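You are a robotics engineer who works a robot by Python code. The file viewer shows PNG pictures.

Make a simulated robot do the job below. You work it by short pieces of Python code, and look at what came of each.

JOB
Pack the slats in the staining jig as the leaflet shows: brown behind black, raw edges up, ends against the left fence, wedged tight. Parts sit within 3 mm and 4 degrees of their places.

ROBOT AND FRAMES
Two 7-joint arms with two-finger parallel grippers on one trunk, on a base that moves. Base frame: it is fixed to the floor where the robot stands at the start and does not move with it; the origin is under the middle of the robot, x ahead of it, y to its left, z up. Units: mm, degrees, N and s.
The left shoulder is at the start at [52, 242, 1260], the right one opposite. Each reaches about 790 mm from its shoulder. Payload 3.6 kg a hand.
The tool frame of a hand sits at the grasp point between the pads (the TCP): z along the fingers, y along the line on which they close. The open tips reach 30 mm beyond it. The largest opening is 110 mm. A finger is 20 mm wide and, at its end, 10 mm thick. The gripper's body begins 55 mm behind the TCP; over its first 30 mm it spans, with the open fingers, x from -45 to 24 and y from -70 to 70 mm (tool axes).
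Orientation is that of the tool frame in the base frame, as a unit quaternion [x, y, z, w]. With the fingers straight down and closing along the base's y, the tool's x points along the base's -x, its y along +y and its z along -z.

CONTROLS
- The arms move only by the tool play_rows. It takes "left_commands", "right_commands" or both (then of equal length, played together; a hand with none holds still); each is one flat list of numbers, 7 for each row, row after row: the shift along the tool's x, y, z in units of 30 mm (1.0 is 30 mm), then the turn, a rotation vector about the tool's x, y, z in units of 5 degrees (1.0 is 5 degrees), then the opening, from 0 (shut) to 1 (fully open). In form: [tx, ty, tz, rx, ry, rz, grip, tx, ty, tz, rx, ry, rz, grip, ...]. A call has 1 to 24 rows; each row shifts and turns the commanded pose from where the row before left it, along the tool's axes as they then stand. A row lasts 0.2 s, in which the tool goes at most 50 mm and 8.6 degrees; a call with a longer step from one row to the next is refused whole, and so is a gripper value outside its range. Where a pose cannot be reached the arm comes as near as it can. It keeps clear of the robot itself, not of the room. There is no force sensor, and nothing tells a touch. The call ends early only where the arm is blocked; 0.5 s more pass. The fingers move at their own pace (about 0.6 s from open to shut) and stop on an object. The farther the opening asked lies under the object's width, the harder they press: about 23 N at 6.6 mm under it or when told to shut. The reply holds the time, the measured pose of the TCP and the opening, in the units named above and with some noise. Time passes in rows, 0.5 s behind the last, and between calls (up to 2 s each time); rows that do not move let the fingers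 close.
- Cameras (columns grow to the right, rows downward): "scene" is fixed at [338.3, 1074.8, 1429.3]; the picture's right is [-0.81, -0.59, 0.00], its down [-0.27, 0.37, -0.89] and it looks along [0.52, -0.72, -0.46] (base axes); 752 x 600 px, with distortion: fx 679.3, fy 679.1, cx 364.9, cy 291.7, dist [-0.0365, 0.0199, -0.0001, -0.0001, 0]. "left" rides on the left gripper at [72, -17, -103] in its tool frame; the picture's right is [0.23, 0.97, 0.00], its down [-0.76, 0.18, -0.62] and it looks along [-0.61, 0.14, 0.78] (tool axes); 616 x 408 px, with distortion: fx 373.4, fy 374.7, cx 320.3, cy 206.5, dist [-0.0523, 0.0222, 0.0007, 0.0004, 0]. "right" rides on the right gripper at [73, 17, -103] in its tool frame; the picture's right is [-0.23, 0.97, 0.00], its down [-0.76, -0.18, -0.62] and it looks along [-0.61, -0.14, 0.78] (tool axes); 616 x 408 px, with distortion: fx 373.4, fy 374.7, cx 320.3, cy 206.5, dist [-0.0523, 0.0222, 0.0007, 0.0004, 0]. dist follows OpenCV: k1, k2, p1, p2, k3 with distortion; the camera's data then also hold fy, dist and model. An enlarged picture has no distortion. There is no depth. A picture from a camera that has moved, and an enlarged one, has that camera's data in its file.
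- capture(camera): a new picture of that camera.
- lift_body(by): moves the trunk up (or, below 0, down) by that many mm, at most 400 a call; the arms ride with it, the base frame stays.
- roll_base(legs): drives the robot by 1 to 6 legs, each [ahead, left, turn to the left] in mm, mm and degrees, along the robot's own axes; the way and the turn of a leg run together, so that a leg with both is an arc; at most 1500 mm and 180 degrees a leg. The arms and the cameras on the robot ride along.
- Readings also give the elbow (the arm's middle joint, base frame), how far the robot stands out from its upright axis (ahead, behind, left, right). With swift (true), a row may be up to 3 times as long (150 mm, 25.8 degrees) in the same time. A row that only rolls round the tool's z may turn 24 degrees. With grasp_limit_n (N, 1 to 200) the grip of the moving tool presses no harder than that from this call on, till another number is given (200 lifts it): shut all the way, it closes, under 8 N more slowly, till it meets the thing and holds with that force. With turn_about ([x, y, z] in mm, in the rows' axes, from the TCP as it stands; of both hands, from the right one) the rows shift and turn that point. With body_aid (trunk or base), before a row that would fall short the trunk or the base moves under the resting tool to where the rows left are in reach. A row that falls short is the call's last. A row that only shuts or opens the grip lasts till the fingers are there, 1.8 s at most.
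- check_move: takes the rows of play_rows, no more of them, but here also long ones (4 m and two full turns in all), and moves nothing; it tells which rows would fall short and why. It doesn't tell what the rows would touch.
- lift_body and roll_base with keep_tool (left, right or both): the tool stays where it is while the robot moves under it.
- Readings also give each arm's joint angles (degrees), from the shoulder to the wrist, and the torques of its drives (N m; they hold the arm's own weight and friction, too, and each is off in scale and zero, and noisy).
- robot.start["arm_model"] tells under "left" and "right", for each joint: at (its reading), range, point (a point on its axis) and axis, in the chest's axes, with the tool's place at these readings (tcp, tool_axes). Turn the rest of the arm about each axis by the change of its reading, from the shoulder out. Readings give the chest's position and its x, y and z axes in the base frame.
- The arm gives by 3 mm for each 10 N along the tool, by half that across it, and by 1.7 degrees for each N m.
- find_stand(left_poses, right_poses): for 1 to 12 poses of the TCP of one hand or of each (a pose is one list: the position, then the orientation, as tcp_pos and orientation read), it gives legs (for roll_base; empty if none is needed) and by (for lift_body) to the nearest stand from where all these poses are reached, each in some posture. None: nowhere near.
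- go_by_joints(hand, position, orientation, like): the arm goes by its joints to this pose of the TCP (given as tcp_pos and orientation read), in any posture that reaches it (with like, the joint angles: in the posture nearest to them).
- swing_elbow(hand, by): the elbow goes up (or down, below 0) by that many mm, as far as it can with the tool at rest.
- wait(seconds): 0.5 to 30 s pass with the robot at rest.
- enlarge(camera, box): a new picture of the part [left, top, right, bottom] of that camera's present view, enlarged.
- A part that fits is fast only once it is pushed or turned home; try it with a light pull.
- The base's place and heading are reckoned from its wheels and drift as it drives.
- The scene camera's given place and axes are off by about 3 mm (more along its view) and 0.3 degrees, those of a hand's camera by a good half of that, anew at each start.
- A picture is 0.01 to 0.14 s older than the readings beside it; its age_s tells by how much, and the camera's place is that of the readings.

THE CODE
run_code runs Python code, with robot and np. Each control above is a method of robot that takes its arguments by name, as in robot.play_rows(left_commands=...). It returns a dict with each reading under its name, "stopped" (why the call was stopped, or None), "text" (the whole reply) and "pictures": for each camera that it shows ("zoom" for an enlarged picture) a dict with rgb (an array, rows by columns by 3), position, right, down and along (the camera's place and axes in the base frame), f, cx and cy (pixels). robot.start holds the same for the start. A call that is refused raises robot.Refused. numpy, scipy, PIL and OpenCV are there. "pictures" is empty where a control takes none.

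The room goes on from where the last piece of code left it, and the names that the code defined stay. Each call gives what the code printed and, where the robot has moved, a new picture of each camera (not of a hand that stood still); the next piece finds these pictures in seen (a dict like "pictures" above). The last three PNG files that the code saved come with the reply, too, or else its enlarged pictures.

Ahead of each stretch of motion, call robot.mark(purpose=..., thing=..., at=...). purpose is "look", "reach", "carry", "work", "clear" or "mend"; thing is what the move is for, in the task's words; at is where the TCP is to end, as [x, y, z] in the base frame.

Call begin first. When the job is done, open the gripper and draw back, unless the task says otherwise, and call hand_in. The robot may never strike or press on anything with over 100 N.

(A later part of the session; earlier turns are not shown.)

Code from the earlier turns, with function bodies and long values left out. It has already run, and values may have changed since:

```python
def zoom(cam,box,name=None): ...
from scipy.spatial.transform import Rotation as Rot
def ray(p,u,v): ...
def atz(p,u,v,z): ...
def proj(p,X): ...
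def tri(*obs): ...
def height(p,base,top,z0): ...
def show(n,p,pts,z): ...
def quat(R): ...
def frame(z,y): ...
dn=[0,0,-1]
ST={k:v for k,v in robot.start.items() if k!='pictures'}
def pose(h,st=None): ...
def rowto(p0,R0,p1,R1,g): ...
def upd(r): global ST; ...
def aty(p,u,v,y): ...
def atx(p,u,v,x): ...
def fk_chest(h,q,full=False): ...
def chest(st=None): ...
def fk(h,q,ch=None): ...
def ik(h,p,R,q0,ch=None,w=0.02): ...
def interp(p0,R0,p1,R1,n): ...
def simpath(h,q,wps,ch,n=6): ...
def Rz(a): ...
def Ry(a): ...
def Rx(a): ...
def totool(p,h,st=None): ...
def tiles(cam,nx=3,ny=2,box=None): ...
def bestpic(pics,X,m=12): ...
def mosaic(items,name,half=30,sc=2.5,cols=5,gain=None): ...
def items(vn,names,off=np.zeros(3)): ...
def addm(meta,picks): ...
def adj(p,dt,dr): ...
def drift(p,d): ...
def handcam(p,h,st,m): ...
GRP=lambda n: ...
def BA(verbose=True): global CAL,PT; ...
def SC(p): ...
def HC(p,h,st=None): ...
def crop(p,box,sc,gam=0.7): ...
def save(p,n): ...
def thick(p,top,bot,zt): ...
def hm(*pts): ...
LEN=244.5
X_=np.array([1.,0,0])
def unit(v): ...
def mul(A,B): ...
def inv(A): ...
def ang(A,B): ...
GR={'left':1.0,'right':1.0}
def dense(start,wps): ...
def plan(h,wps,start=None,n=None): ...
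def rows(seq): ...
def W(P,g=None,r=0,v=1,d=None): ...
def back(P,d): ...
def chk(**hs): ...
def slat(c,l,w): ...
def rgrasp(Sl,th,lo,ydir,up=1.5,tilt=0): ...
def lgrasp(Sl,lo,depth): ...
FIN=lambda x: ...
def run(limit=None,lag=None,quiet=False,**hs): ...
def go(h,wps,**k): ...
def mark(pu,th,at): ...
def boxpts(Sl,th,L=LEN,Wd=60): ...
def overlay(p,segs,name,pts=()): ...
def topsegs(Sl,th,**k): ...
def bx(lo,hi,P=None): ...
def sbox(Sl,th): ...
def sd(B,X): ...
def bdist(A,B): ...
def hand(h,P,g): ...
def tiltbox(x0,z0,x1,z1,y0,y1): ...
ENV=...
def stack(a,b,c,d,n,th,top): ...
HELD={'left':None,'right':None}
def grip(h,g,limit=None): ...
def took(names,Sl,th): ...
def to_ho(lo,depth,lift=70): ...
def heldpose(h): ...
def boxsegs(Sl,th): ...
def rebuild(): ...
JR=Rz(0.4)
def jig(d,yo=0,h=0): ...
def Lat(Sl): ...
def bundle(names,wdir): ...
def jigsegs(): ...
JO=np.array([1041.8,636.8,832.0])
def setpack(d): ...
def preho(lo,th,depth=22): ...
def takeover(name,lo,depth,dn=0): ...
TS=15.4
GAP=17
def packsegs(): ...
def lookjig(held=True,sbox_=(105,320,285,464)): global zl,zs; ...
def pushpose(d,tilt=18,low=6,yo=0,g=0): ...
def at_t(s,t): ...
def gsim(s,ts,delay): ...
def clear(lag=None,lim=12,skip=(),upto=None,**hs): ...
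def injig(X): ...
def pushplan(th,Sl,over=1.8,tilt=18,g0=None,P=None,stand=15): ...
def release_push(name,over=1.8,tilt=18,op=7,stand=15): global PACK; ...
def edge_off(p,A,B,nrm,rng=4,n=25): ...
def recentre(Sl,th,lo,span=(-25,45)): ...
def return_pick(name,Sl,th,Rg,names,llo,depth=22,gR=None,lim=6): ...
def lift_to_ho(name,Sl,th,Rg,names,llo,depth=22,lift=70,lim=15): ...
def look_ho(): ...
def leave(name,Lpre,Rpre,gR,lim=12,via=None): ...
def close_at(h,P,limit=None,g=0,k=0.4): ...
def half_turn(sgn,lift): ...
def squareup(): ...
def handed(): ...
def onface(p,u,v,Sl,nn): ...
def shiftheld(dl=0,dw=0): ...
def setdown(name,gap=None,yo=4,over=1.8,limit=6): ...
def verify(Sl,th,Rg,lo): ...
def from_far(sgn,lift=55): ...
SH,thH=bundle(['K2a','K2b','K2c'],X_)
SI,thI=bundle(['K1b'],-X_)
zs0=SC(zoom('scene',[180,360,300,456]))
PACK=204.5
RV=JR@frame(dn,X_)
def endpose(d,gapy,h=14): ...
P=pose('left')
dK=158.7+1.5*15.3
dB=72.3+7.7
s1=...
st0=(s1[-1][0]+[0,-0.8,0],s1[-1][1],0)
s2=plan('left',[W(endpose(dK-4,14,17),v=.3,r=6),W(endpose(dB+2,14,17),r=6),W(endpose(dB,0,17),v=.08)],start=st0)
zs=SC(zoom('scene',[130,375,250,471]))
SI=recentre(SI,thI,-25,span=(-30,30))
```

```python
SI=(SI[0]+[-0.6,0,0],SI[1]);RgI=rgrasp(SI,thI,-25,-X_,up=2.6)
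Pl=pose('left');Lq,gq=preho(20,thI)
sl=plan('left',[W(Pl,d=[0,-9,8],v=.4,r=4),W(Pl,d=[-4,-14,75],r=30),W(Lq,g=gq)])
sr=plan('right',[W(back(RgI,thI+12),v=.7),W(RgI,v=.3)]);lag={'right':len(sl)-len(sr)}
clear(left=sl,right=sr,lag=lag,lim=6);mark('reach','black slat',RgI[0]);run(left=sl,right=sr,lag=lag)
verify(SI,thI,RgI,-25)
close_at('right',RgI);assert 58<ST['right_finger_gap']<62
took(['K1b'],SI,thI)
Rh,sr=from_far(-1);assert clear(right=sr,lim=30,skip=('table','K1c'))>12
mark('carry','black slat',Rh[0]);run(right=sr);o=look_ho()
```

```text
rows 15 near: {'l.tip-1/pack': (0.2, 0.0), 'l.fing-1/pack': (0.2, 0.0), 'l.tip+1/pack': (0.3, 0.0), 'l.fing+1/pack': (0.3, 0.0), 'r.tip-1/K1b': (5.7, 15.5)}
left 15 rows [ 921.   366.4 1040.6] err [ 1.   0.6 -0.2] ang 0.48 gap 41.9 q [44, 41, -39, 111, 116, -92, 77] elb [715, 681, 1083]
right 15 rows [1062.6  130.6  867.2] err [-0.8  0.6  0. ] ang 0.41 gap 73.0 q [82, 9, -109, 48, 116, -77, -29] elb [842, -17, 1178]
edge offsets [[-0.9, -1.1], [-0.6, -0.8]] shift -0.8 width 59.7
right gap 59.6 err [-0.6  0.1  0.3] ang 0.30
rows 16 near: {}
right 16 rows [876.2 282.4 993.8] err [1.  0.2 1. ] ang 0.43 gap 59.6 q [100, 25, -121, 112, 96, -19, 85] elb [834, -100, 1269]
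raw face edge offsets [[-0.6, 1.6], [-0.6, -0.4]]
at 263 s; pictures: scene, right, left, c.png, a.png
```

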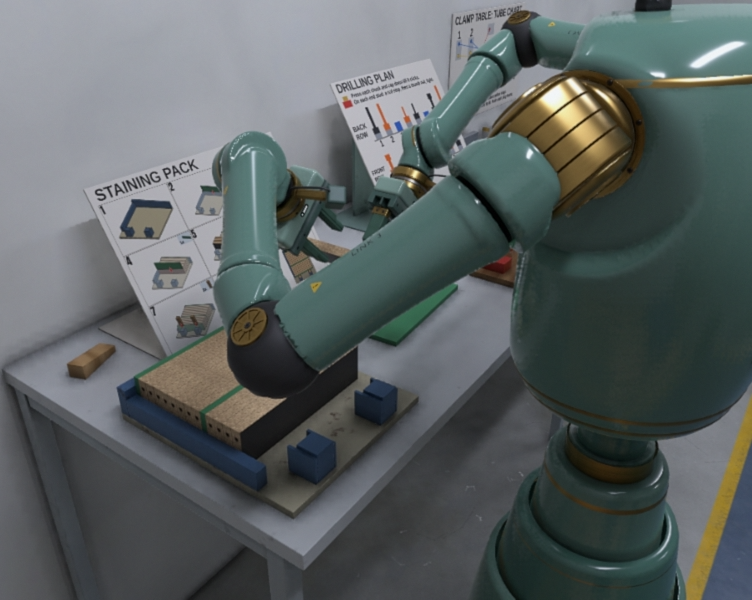

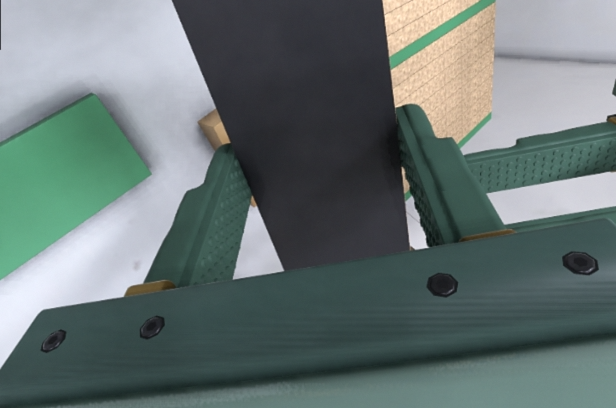

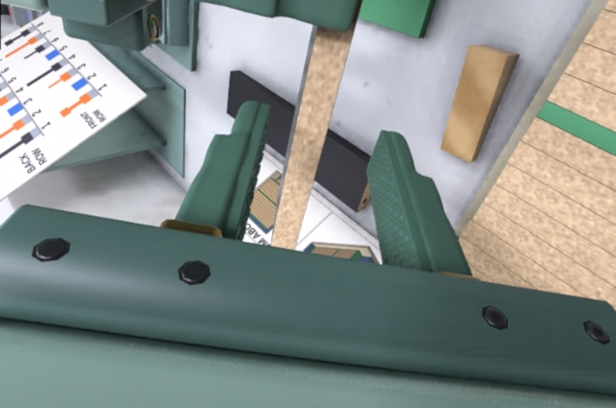

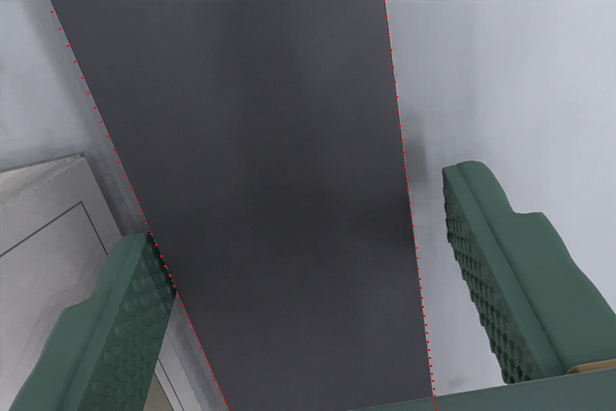

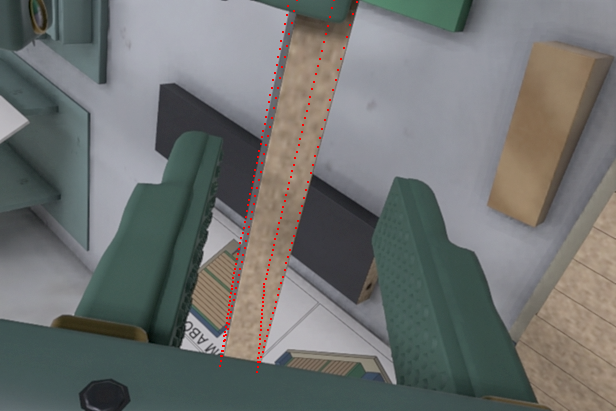

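```python
takeover('black slat',20,22,dn=-0.5)
assert 14<ST['left_finger_gap']<16.5
SJ,thJ=bundle(['K1c'],X_);SJ=(SJ[0]+[0.2,0,0],SJ[1]);RgJ=rgrasp(SJ,thJ,25,-X_,up=3)
Lpre=Lat(jig(PACK+GAP+TS/2,4,72))
leave('black slat',Lpre,back(RgJ,50),.68)
zs0=SC(zoom('scene',[195,370,315,466]));overlay(zs0,boxsegs(heldpose('left'),TS)+packsegs(),'c.png')
zp1=HC(zoom('left',[150,50,330,170]),'left');save(zp1,'b.png')
```

```text
rows 4 near: {}
left 4 rows [ 921.5  328.4 1002.5] err [ 0.7  0.8 -0.3] ang 0.05 gap 41.9 q [41, 34, -42, 108, 107, -90, 76] elb [714, 649, 1057]
left gap 15.0 err [ 0.8  0.6 -0.8] ang 0.37
in left [20.4 -0.8 38. ] ang [-0.1 -0.2  0.2]
rows 17 near: {'l.load/r.tip+1': (8.5, 2.0), 'l.load/r.tip-1': (9.6, 0.0)}
right gap 79.5 [876.6 282.7 994.2]
right 17 rows [1064.3  130.7  900.8] err [ 0.1  0.7 -1.3] ang 0.30 gap 75.7 q [85, 12, -108, 54, 117, -81, -25] elb [846, -30, 1194]
left 17 rows [814.3 487.7 973.1] err [ 0.7 -0.6  1.2] ang 0.41 gap 15.0 q [40, 54, -49, 134, 112, -132, 23] elb [670, 732, 1107]
at 269 s; pictures: scene, right, left, a.png, c.png, b.png
```

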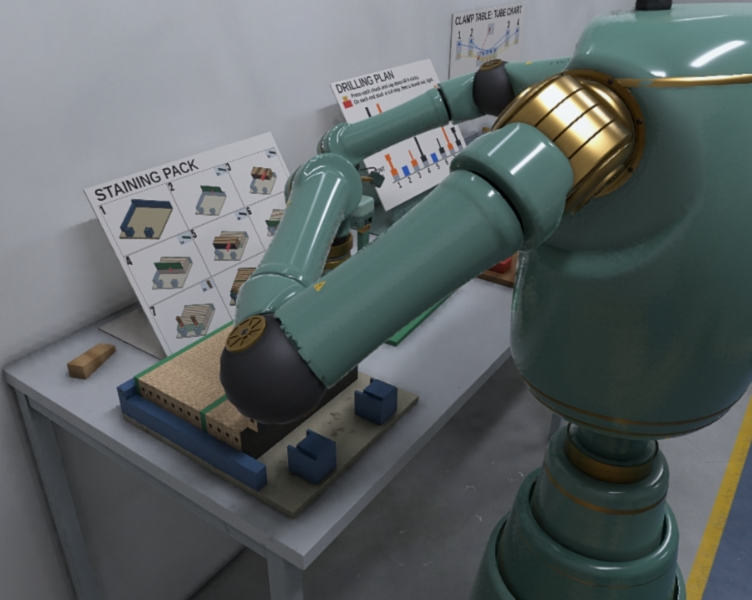

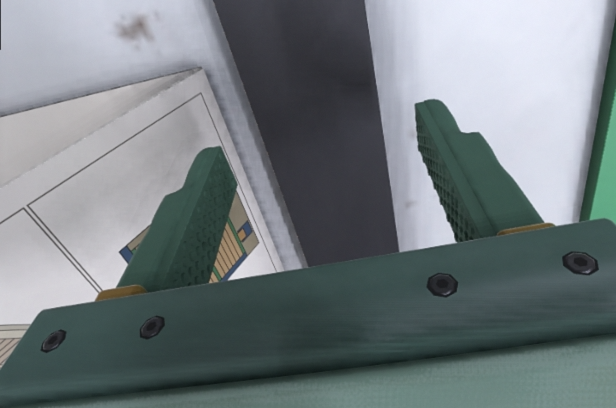

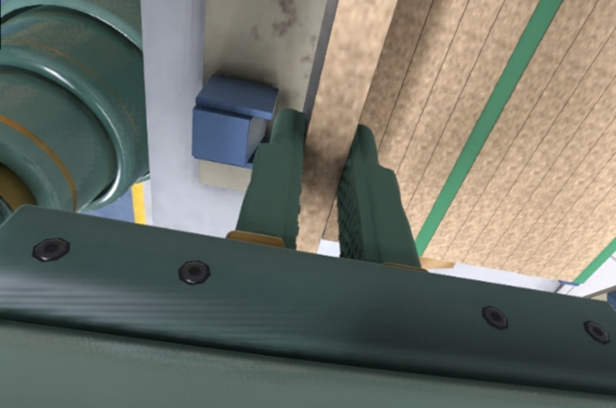

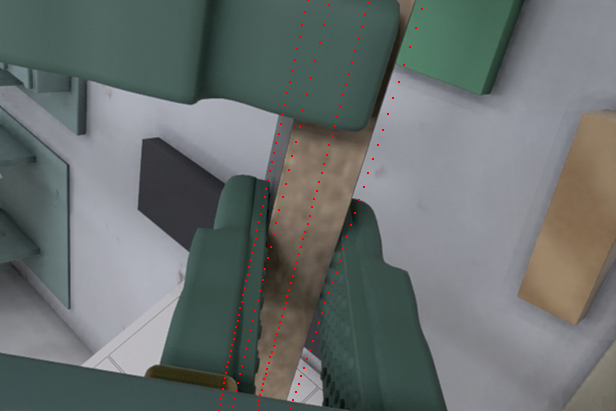

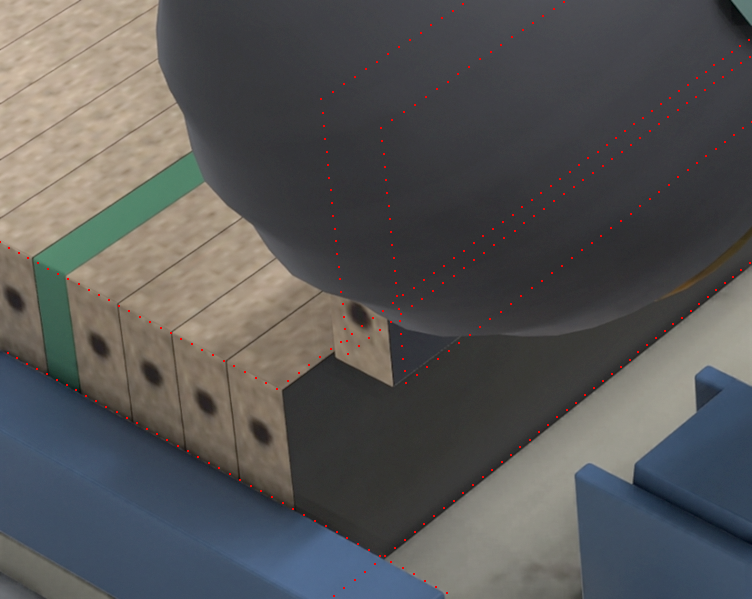

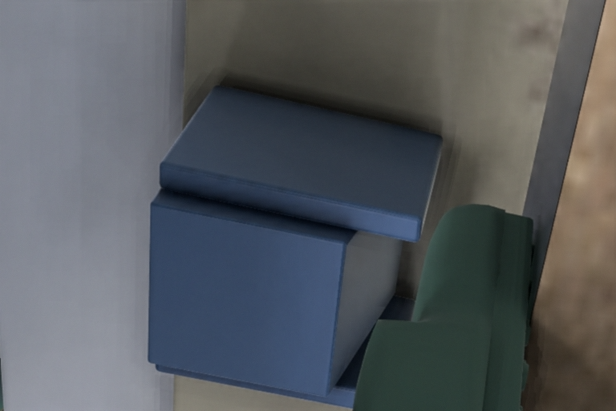

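```python
for nm,uv,z in[('cheek foot far',(443,137),831.5),('cheek foot near',(218,85),831.5),('cheek top far',(421,219),872.3),('cheek top far inner',(418,242),872.3),('body top L',(346,243),876.2),('body top R',(329,395),876.2),('body near L',(151,204),876.2),('body foot',(396,290),831.5)]:
    X=atz(zp1,*uv,z);print(nm,X,injig(X))
a=onface(zs0,394,386,heldpose('left'),TS/2);print(a)
shiftheld(-2.3,0.5)
setdown('black slat',gap=16)
release_push('black slat',stand=12)
lookjig(held=False,sbox_=(110,345,310,505))
SJ=recentre(SJ,thJ,25,span=(-30,30))
```

```text
cheek foot far [791.1 462.  831.5] [-251.9 -173.    -0.5]
cheek foot near [747.  462.1 831.5] [-296.1 -172.6   -0.5]
cheek top far [790.8 462.9 872.3] [-252.2 -172.2   40.3]
cheek top far inner [790.9 458.5 872.3] [-252.1 -176.5   40.3]
body top L [779.  457.4 876.2] [-264.  -177.6   44.2]
body top R [779.5 426.  876.2] [-263.8 -208.9   44.2]
body near L [746.2 456.9 876.2] [-296.8 -177.9   44.2]
body foot [786.8 426.4 831.5] [-256.5 -208.6   -0.5]
[-125.3  -28.5    7.7]
left 4 rows [814.5 487.2 900.6] err [-0.1  1.2  1.2] ang 0.30 gap 15.0 q [26, 49, -46, 127, 92, -123, 10] elb [638, 715, 1060]
left 2 rows [814.8 490.7 900.7] err [ 0.3 -1.1  0.5] ang 0.26 gap 15.2 q [26, 50, -45, 127, 92, -122, 9] elb [637, 717, 1064]
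held centre [814.8 513.6 863.3] model [814.4 513.  862. ]
left gap 22.1 [814.8 491.6 899. ]
rows 13 near: {'l.tip+1/pack': (2.2, 0.0), 'l.tip+1/new': (3.4, 0.0), 'l.tip-1/new': (3.5, 0.0), 'l.fing+1/pack': (5.0, 0.0), 'l.fing+1/new': (5.0, 0.0), 'l.fing-1/new': (5.1, 0.0)}
Traceback (most recent call last):
  File "code93", line 6, in <module>
    release_push('black slat',stand=12)
    ~~~~~~~~~~~~^^^^^^^^^^^^^^^^^^^^^^^
  File "code51", line 9, in release_push
    run(left=sl);PACK+=th;setpack(PACK)
    ~~~^^^^^^^^^
  File "code27", line 9, in run
    if c!='every row is in reach': raise RuntimeError(c)
                                   ^^^^^^^^^^^^^^^^^^^^^
RuntimeError: left hand would fall short: row 7 (row 7: joint 4 at its end (1 is at the shoulder); short by 13.0 mm and 4.0 degrees; another posture of the arm reaches the last pose; with body_aid the robot looks for a place from which the rows are in reach)
at 272 s; pictures: scene, left
```

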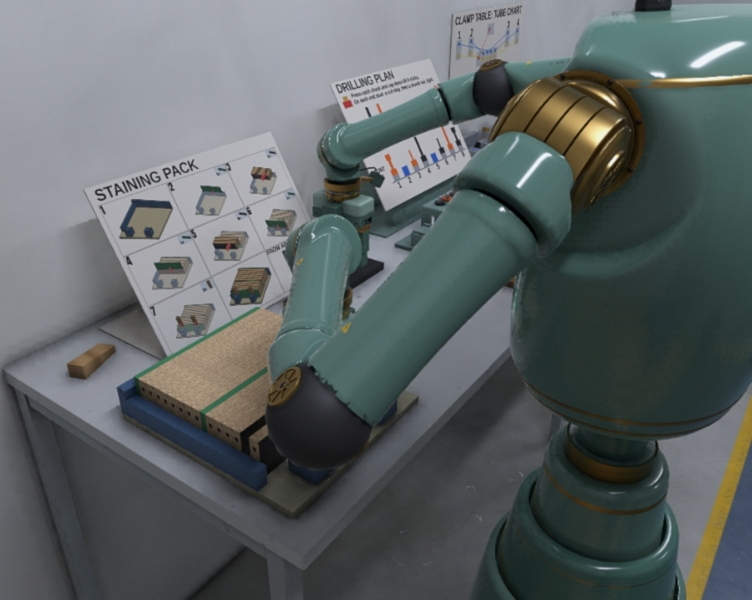

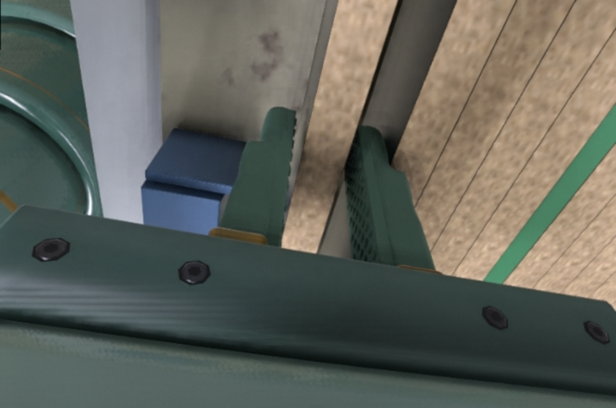

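```python
def pushplan(th,Sl,over=1.8,tilt=14,g0=None,P=None,stand=12,pack=None):
    P=P or pose('left');g0=GR['left'] if g0 is None else g0;pack=pack or PACK
    d0=-injig(Sl[0])[0]+th/2;Pe=pushpose(pack+th-over,tilt);R0=P[1]
    rise=JO[2]+90+11-P[0][2];seq=[P+(g0,)]
    for f in(.25,.62,.92): seq.append((P[0]+[0,0,rise*f],R0,g0))
    A=(P[0]+[0,0,rise],R0);Bp=pushpose(d0+stand+3,2,low=68);Cp=pushpose(d0+stand,tilt)
    I=interp(*A,*Bp,10)
    seq+=[(I[0][0]+[0,0,1],I[0][1],g0),(I[3][0]+[0,0,3],I[3][1],0),(I[7][0]+[0,0,2],I[7][1],0),(Bp[0]+[0,0,-4],Bp[1],0)]
    for f,tl in((.42,.35),(.8,.75)): seq.append(pushpose(d0+stand+3*(1-f),tilt*tl,low=68+(6-68)*f)+(0,))
    seq.append((Cp[0]+JR@[2,0,0],Cp[1],0));dist=np.linalg.norm(Pe[0]-seq[-1][0]);m=int(np.ceil(dist/10));a=seq[-1][0]
    for k in range(1,m+1): u=k/m;seq.append((a+(Pe[0]-a)*(1-(1-u)**1.5),Pe[1],0))
    return Pe,seq
Sl=jig(-injig(pose('left')[0])[0]);ENV['new']=sbox(Sl,TS)
Pe,sl=pushplan(TS,Sl);clear(left=sl,lim=8,upto=11.5);print(robot.check_move(left_commands=rows(sl))['text'])
P=pose('left');P2=(P[0]+[-13,40,0],P[1]);_,s3=pushplan(TS,(Sl[0]+[-13,0,0],Sl[1]),P=P2,pack=PACK+TS)
print(robot.check_move(left_commands=rows([sl[0]]+s3))['text']);ENV.pop('new')
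```

```text
rows 13 near: {'l.tip+1/pack': (2.2, 0.0), 'l.tip+1/new': (3.5, 0.0), 'l.tip-1/new': (3.5, 0.0), 'l.fing+1/pack': (5.0, 0.0), 'l.fing+1/new': (6.1, 0.0), 'l.fing-1/new': (6.1, 0.0)}
every row is in reach
every row is in reach
at 272 s; pictures: scene
```

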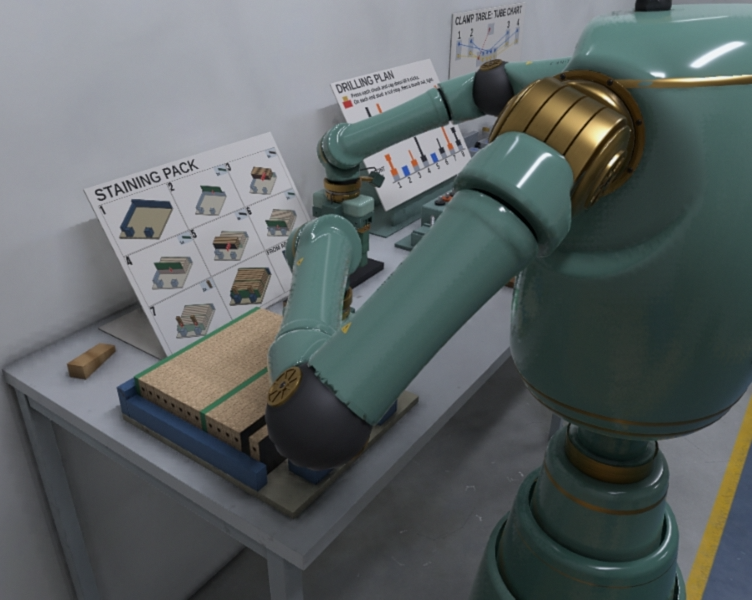

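```python
mark('work','black slat',Pe[0]);run(left=sl);PACK+=15.3;setpack(PACK)
p,R=pose('left');print('tip d',-injig(p+R@[0,10,29.3])[0],'pack',PACK)
lookjig(held=False,sbox_=(110,345,310,505))
SJ=recentre(SJ,thJ,25,span=(-30,30))
```

```text
left 13 rows [805.6 513.3 869.5] err [-2.2  0.4 -0. ] ang 0.52 gap 0.0 q [10, 55, -40, 131, 62, -100, -4] elb [577, 734, 1068]
tip d 220.4265384218209 pack 219.8
edge offsets [[-0.1, 0.0], [0.1, 0.2]] shift 0.1 width 59.8
at 275 s; pictures: scene, left, a.png, b.png, c.png
```

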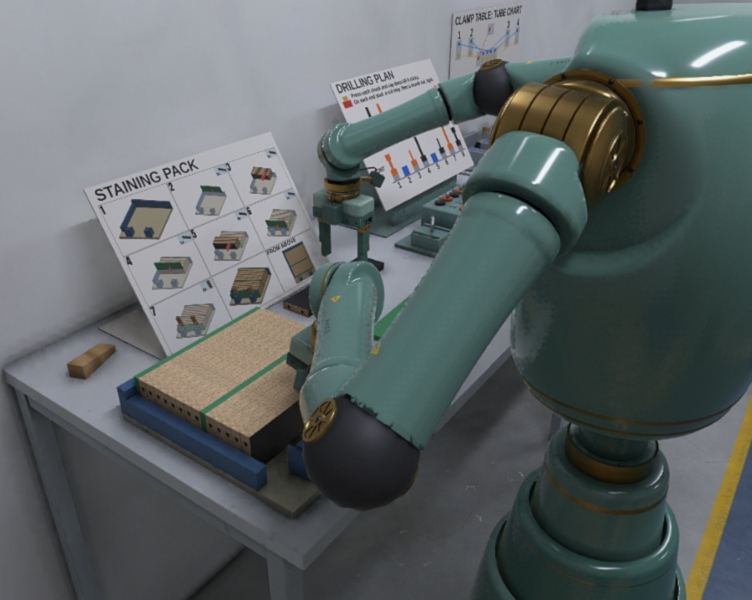

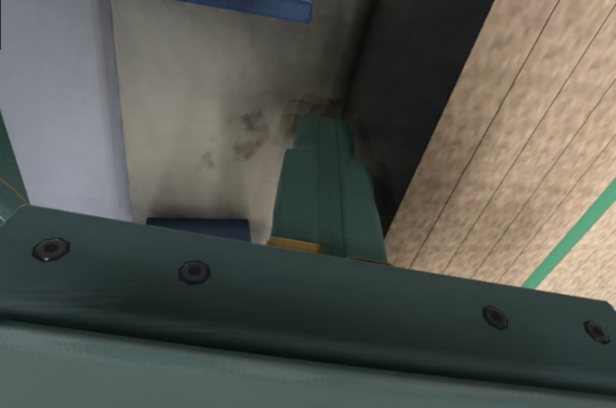

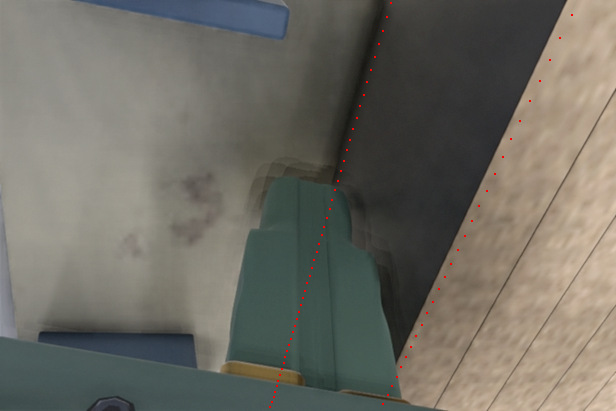

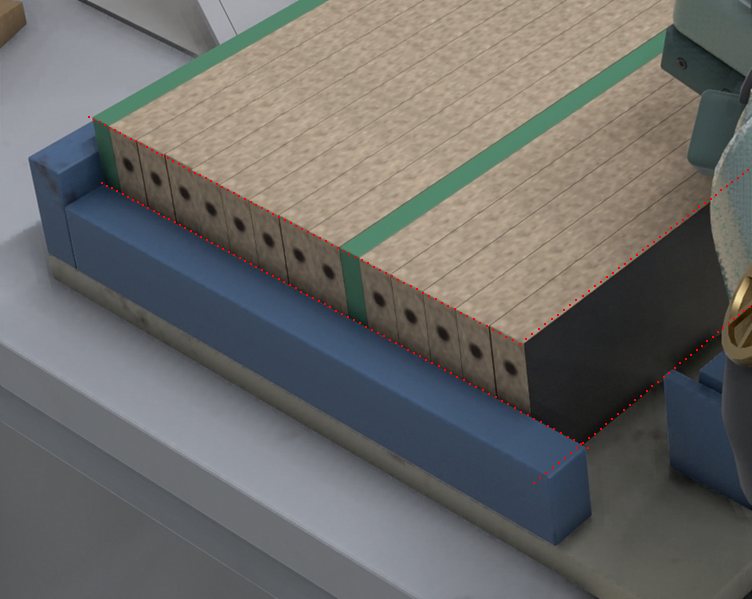

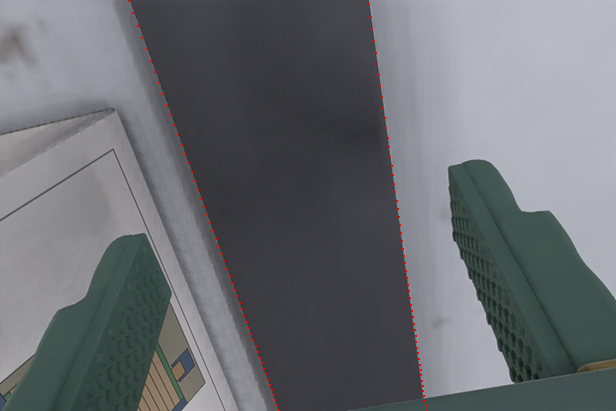

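```python
PACK=220.3;setpack(PACK)
ENV['postR']=bx([-297,-215,0],[-252,-172,44.5],(JO,JR));ENV['postL']=bx([-297,-75,0],[-252,-32,44.5],(JO,JR))
def return_pick(name,Sl,th,Rg,names,llo,depth=22,lim=6):
    Pl=pose('left');Lq,gq=preho(llo,th,depth);up=JO[2]+60+30+22-Pl[0][2]
    sl=plan('left',[W(Pl,d=[-8,0,8],v=.4,r=4),W((Pl[0],RV),d=[-8,0,up],r=18),W((Pl[0]+(Lq[0]-Pl[0])*.3+[0,0,up*.8],RV),r=40),W(Lq,g=gq)])
    sr=plan('right',[W(back(Rg,th+12),v=.7),W(Rg,v=.3)]);lag={'right':max(0,len(sl)-len(sr))}
    assert clear(left=sl,right=sr,lag=lag,lim=lim,skip=('table',))>-1.2
    mark('reach',name,Rg[0]);run(left=sl,right=sr,lag=lag)
SJ=(SJ[0]+[-0.8,0,0],SJ[1]);RgJ=rgrasp(SJ,thJ,25,-X_,up=3)
return_pick('black slat',SJ,thJ,RgJ,['K1c'],-20,depth=18)
verify(SJ,thJ,RgJ,25)
close_at('right',RgJ);assert 58<ST['right_finger_gap']<62
took(['K1c'],SJ,thJ)
Rh,sr=from_far(1,lift=60);assert clear(right=sr,lim=30,skip=('table',))>12
mark('carry','black slat',Rh[0]);run(right=sr);o=look_ho()
```

```text
rows 17 near: {'l.tip+1/pack': (-0.1, 0.0), 'l.fing+1/pack': (1.7, 0.0)}
left 17 rows [ 882.2  368.1 1042.7] err [ 2.2 -0.5 -0.9] ang 0.55 gap 41.0 q [40, 45, -37, 120, 114, -91, 81] elb [691, 698, 1082]
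right 17 rows [1063.7  130.9  851.9] err [ 0.3  0.9 -0.2] ang 0.12 gap 75.7 q [78, 8, -106, 44, 113, -77, -32] elb [839, -10, 1162]
edge offsets [[1.4, 1.4], [1.3, 1.4]] shift 1.4 width 60.1
right gap 59.4 err [-0.   0.7 -0.3] ang 0.17
rows 15 near: {'r.tip-1/leaflet': (28.9, 0.0)}
right 15 rows [924.3 282.8 991.9] err [ 0.   0.5 -0.7] ang 0.27 gap 59.4 q [73, 29, -86, 101, 102, -52, -102] elb [809, -117, 1155]
raw face edge offsets [[3.8, 3.8], [3.8, 3.8]]
at 285 s; pictures: scene, right, left, c.png, a.png
```

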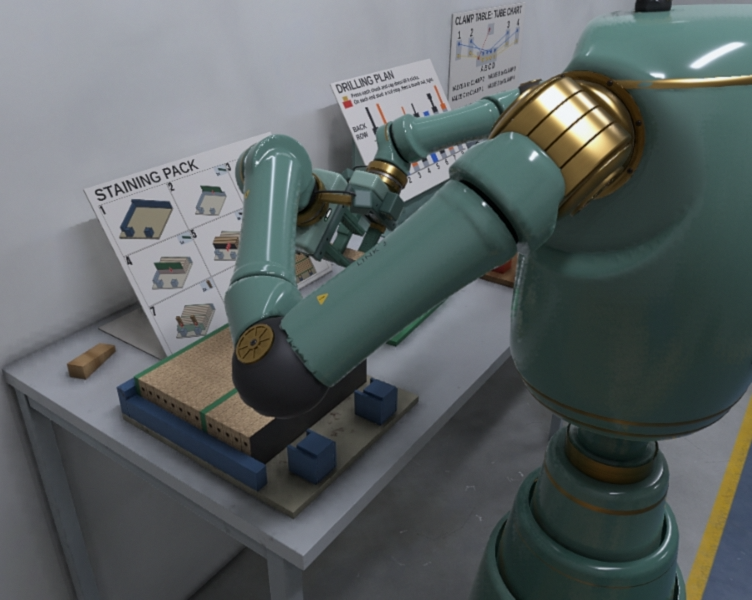

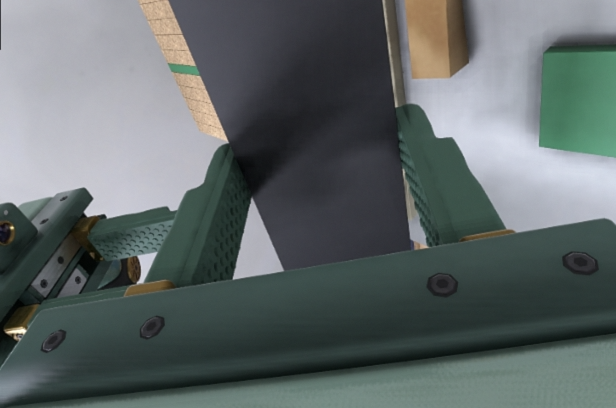

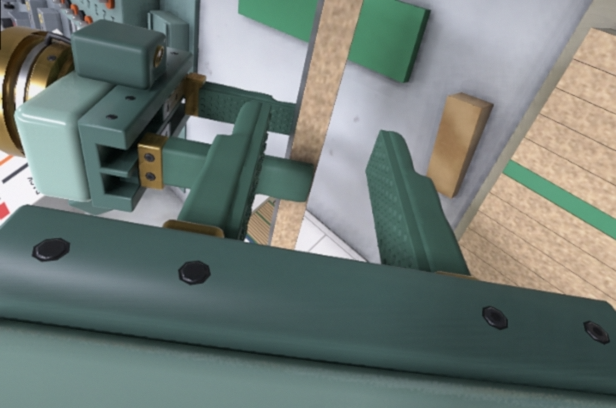

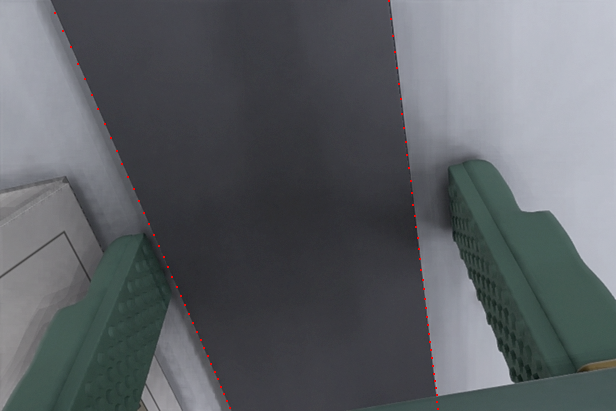

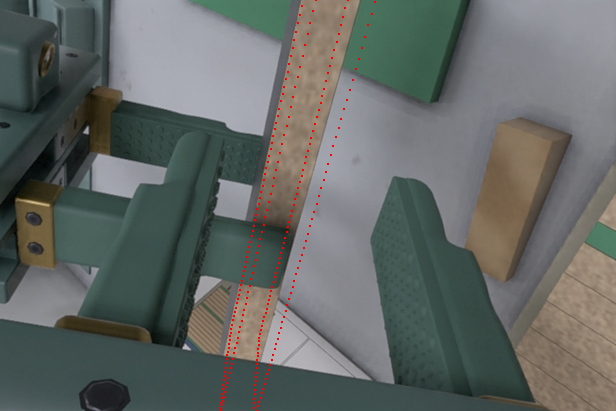

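```python
takeover('black slat',-20,18,dn=3.3)
assert 14<ST['left_finger_gap']<16.5
SK,thK=bundle(['Gc'],X_);SK=(SK[0]+[-0.5,-4,0],SK[1]);RgK=rgrasp(SK,thK,25,-X_,up=2.5)
Lpre=Lat(jig(PACK+13.2+TS/2,4,70))
leave('black slat',Lpre,back(RgK,50),.68)
zs0=SC(zoom('scene',[205,380,325,476]));overlay(zs0,boxsegs(heldpose('left'),TS)+packsegs(),'c.png')
def postsegs():
    f=lambda x,y,z:JO+JR@np.array([x,y,z])
    return [(f(-252,y,40.3),f(-296,y,40.3)) for y in(-172.3,-213.5,-32.5,-73.5)]+[(f(-252,y,40.3),f(-252,y,0)) for y in(-172.3,-213.5,-32.5,-73.5)]
zl=HC(zoom('left',[190,0,450,175]),'left');overlay(zl,boxsegs(heldpose('left'),TS)+packsegs()+postsegs(),'b.png')
```

```text
rows 3 near: {}
left 3 rows [ 879.6  326.9 1006.5] err [-0.4 -0.8  0. ] ang 0.42 gap 41.0 q [37, 37, -41, 118, 105, -90, 81] elb [697, 668, 1052]
left gap 14.8 err [-0.7  0.1 -0.7] ang 0.59
in left [-20.2  -0.8  41.2] ang [-0.1  0.1  0.6]
rows 17 near: {'l.load/r.tip-1': (7.9, 2.0), 'l.load/r.tip+1': (9.6, 0.0)}
right gap 79.4 [924.8 282.6 993.5]
right 17 rows [891.  119.2 898.8] err [-0.8 -2.1 -2.8] ang 0.32 gap 74.6 q [84, 33, -108, 107, 97, -83, 8] elb [812, -135, 1196]
left 17 rows [799.2 529.2 971.6] err [-2.1  0.1 -1.6] ang 0.36 gap 14.7 q [29, 63, -38, 136, 108, -124, 12] elb [628, 760, 1125]
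at 291 s; pictures: scene, right, left, a.png, c.png, b.png
```

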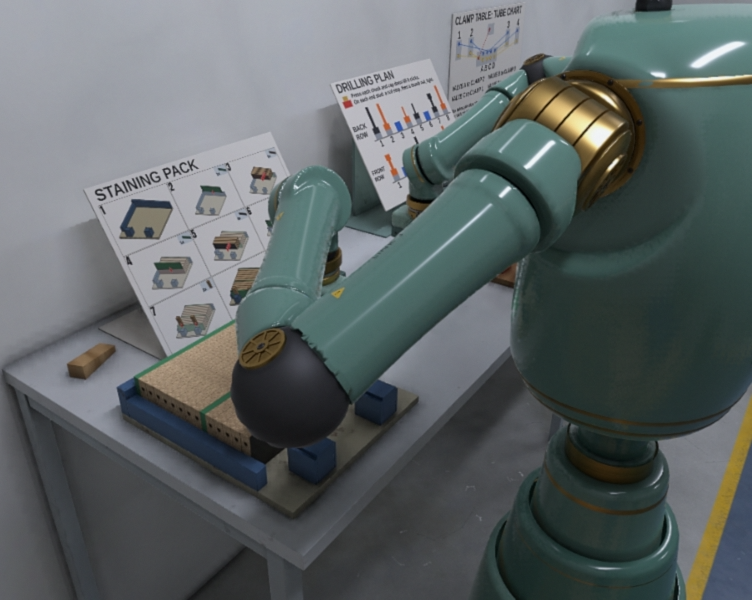

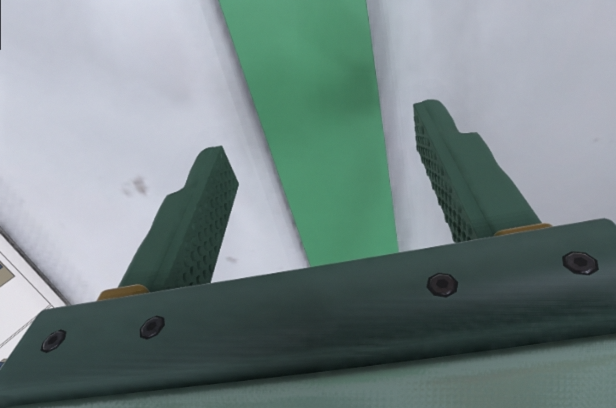

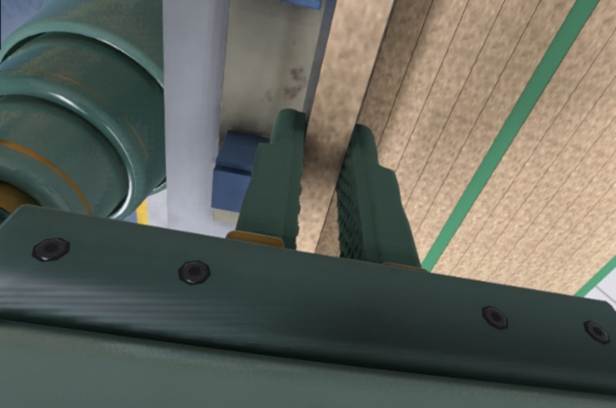

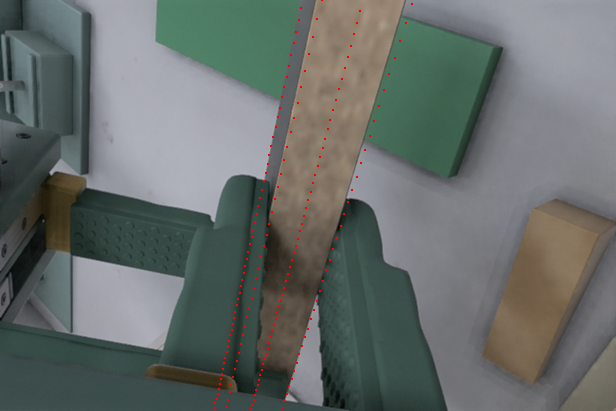

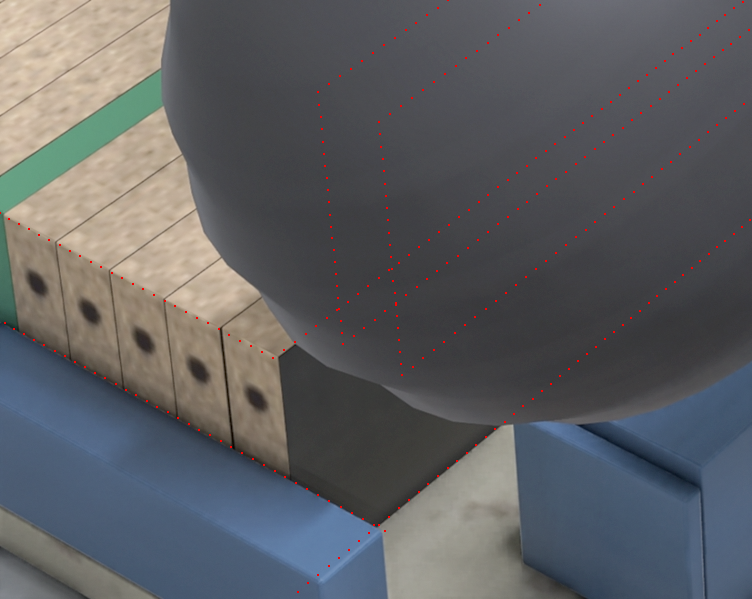

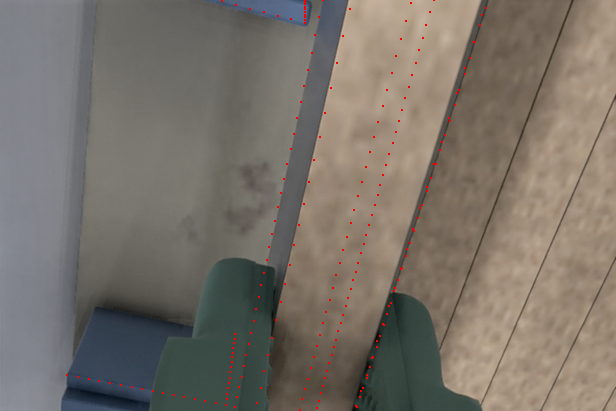

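```python
dS=248.3-TS/2;Lp=Lat(jig(dS,5,0.0));mark('carry','black slat',Lp[0])
go('left',[W(Lp,d=[0,0,46],v=.4)])
print('d now',-injig(heldpose('left')[0])[0]+TS/2,np.degrees(Rot.from_matrix(pose('left')[1]@Lp[1].T).as_rotvec()))
zl=HC(zoom('left',[190,0,450,175]),'left');overlay(zl,boxsegs(heldpose('left'),TS)+packsegs()+postsegs(),'c.png')
assert abs(pose('left')[0][0]-Lp[0][0])<1.8
go('left',[W(Lp,v=.2)])
assert abs(pose('left')[0][2]-Lp[0][2])<3
P=pose('left');tgt=(np.r_[P[0][0],Lp[0][1]+5+2.2,P[0][2]-0.4],Lp[1]);mark('work','black slat',tgt[0])
go('left',[W(tgt,v=.06)],limit=6)
print('held centre',heldpose('left')[0],'model',jig(dS)[0])
lookjig(sbox_=(205,400,325,496))
```

```text
left 2 rows [802.4 526.7 950. ] err [ 0.4 -1.4  0.8] ang 0.24 gap 14.7 q [26, 60, -39, 134, 103, -123, 10] elb [626, 754, 1110]
d now 248.03606767239057 [-0.   0.2  0. ]
left 6 rows [802.1 528.5 904.2] err [0.1 0.4 1. ] ang 0.21 gap 14.7 q [19, 58, -38, 129, 91, -116, 2] elb [604, 745, 1086]
left 3 rows [800.3 533.8 902.4] err [-1.8 -1.5 -1.4] ang 0.27 gap 15.4 q [18, 58, -36, 129, 91, -116, 0] elb [603, 745, 1086]
held centre [800.4 513.4 861.3] model [802.1 512.9 862. ]
at 294 s; pictures: scene, left, c.png, a.png, b.png
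```

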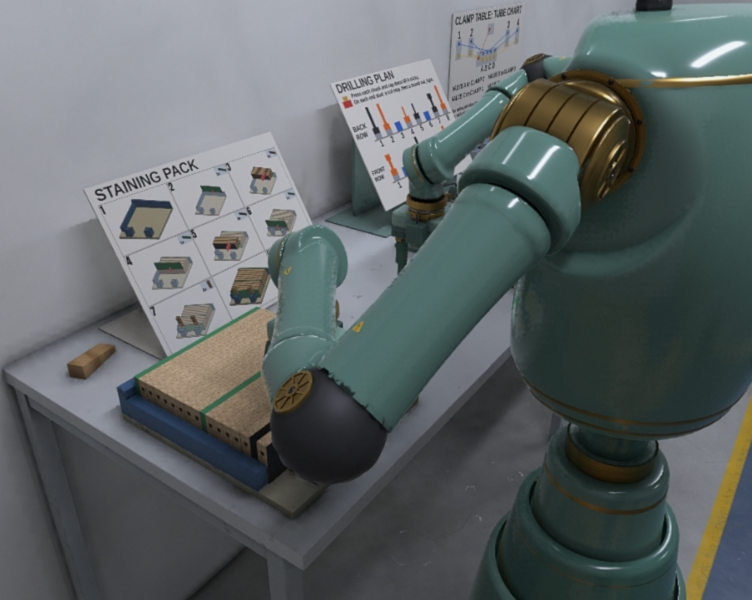

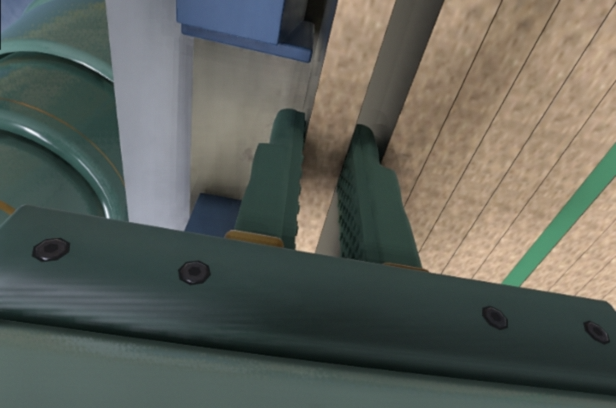

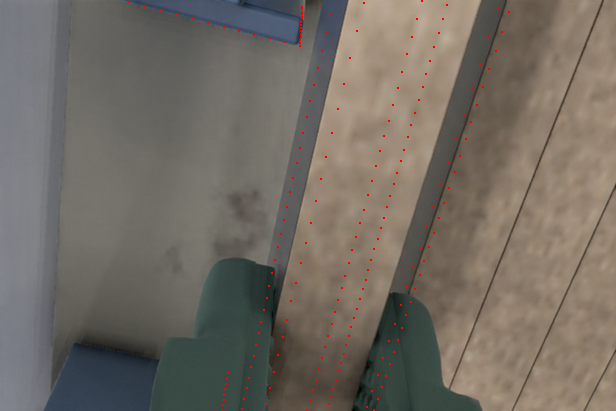

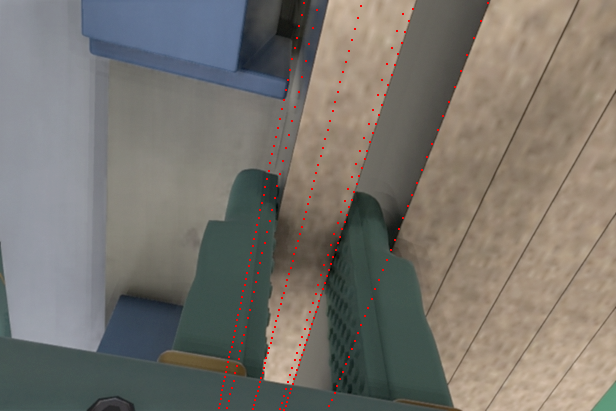

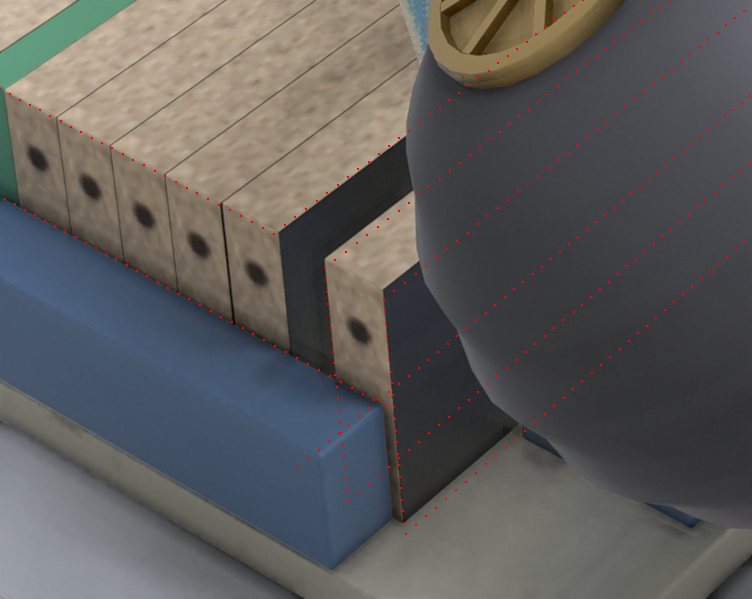

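```python
Sl=heldpose('left');mark('work','black slat',pushpose(PACK+TS,14)[0])
grip('left',20/110,limit=200);HELD['left']=None;ENV['new']=sbox(Sl,TS)
Pe,sl=pushplan(TS,Sl,over=2.0,stand=10);m=clear(left=sl,lim=8,upto=11.5);ENV.pop('new');assert m>0
run(left=sl);PACK+=15.3;setpack(PACK)
p,R=pose('left');print('tip d',-injig(p+R@[0,10,29.3])[0],'pack',PACK)
lookjig(held=False,sbox_=(110,345,310,505))
SK=recentre(SK,thK,25,span=(-30,30))
```

```text
left gap 19.9 [801.8 535.7 902.9]
rows 13 near: {'l.tip+1/pack': (0.3, 0.0), 'l.tip-1/new': (0.7, 0.0), 'l.tip+1/new': (3.8, 0.0)}
left 13 rows [789.6 512.9 868.5] err [-2.6  0.1 -1. ] ang 0.44 gap 0.0 q [5, 56, -38, 133, 60, -100, -3] elb [564, 738, 1072]
tip d 236.42836436351652 pack 235.60000000000002
edge offsets [[2.1, 2.3], [1.6, 1.9]] shift 2.0 width 60.4
at 298 s; pictures: scene, left, a.png, b.png, c.png
```

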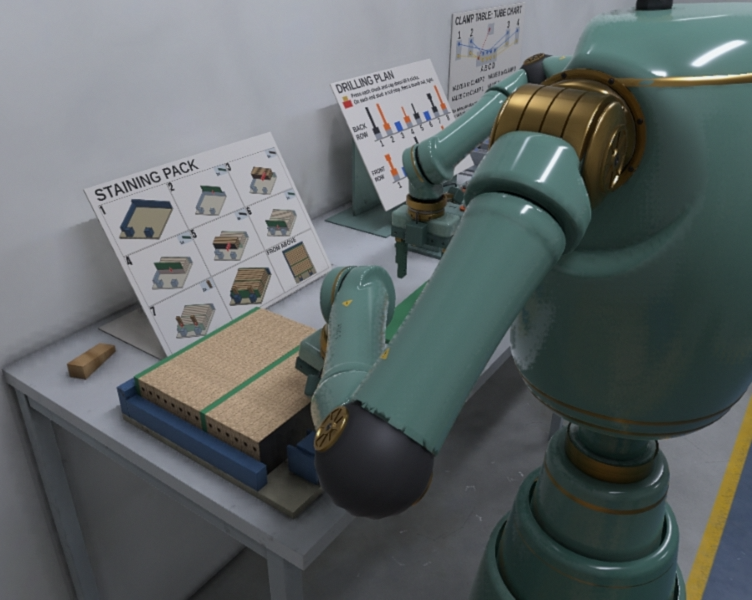

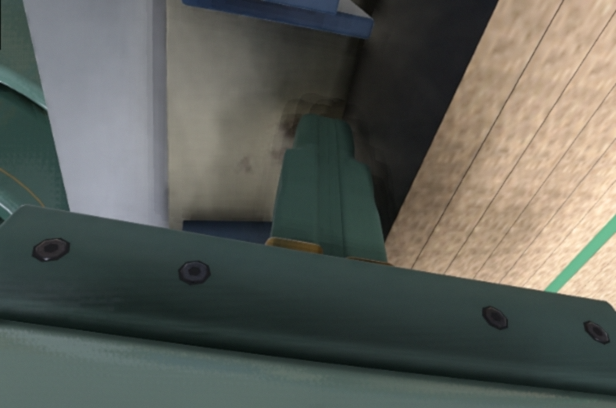

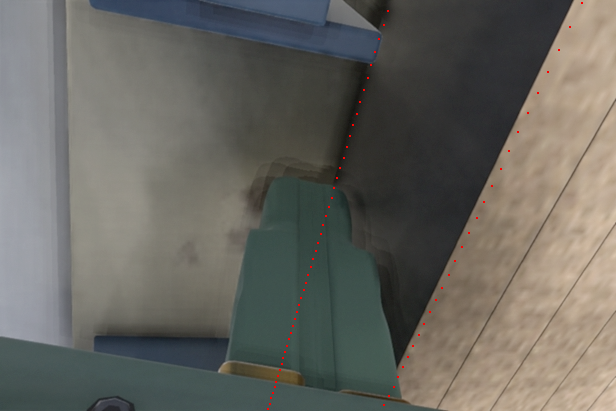

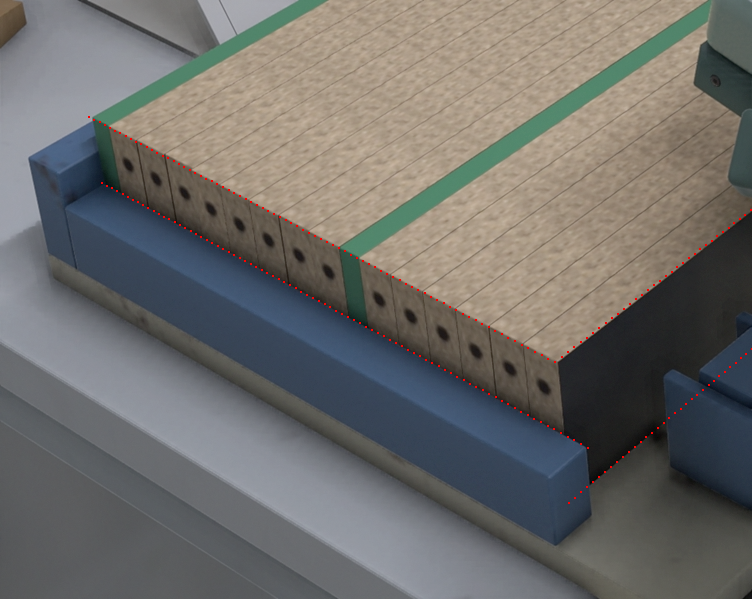

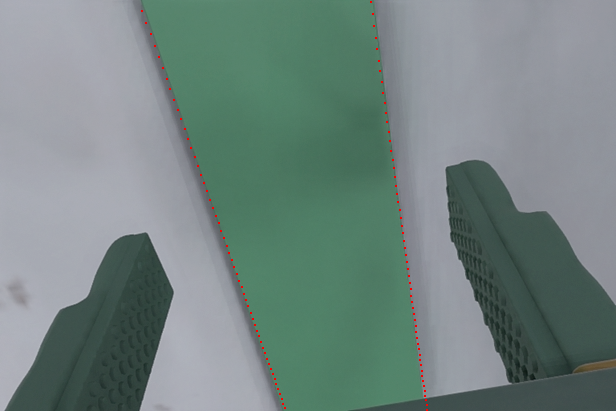

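```python
PACK=236.3;setpack(PACK)
SK=(SK[0]+[-0.6,0,0],SK[1]);RgK=rgrasp(SK,thK,25,-X_,up=2.5)
return_pick('green board',SK,thK,RgK,['Gc'],-20,depth=9)
verify(SK,thK,RgK,25)
o=lift_to_ho('green board',SK,thK,RgK,['Gc'],-20,depth=9,lift=80)
```

```text
rows 17 near: {'l.tip+1/pack': (-0.1, 0.0), 'l.fing+1/pack': (1.7, 0.0)}
left 17 rows [ 880.5  374.1 1049.2] err [ 0.5 -0.9 -0.8] ang 0.12 gap 35.7 q [39, 46, -36, 121, 116, -92, 81] elb [688, 704, 1084]
right 17 rows [893.  120.9 851.8] err [-0.1 -0.5  0.2] ang 0.32 gap 74.6 q [77, 31, -109, 101, 90, -78, 4] elb [808, -126, 1166]
edge offsets [[1.4, -0.1], [-0.3, 0.1]] shift 0.3 width 60.8
right gap 59.4 err [-0.  -0.6 -0.2] ang 0.44
rows 15 near: {}
right 15 rows [924.  280.9 995.8] err [-1.6  0.3  1.6] ang 0.11 gap 59.4 q [74, 29, -87, 101, 102, -51, -102] elb [809, -118, 1158]
raw face edge offsets [[1.9, 1.9], [-0.6, -0.6]]
at 306 s; pictures: scene, right, left, c.png, a.png
```

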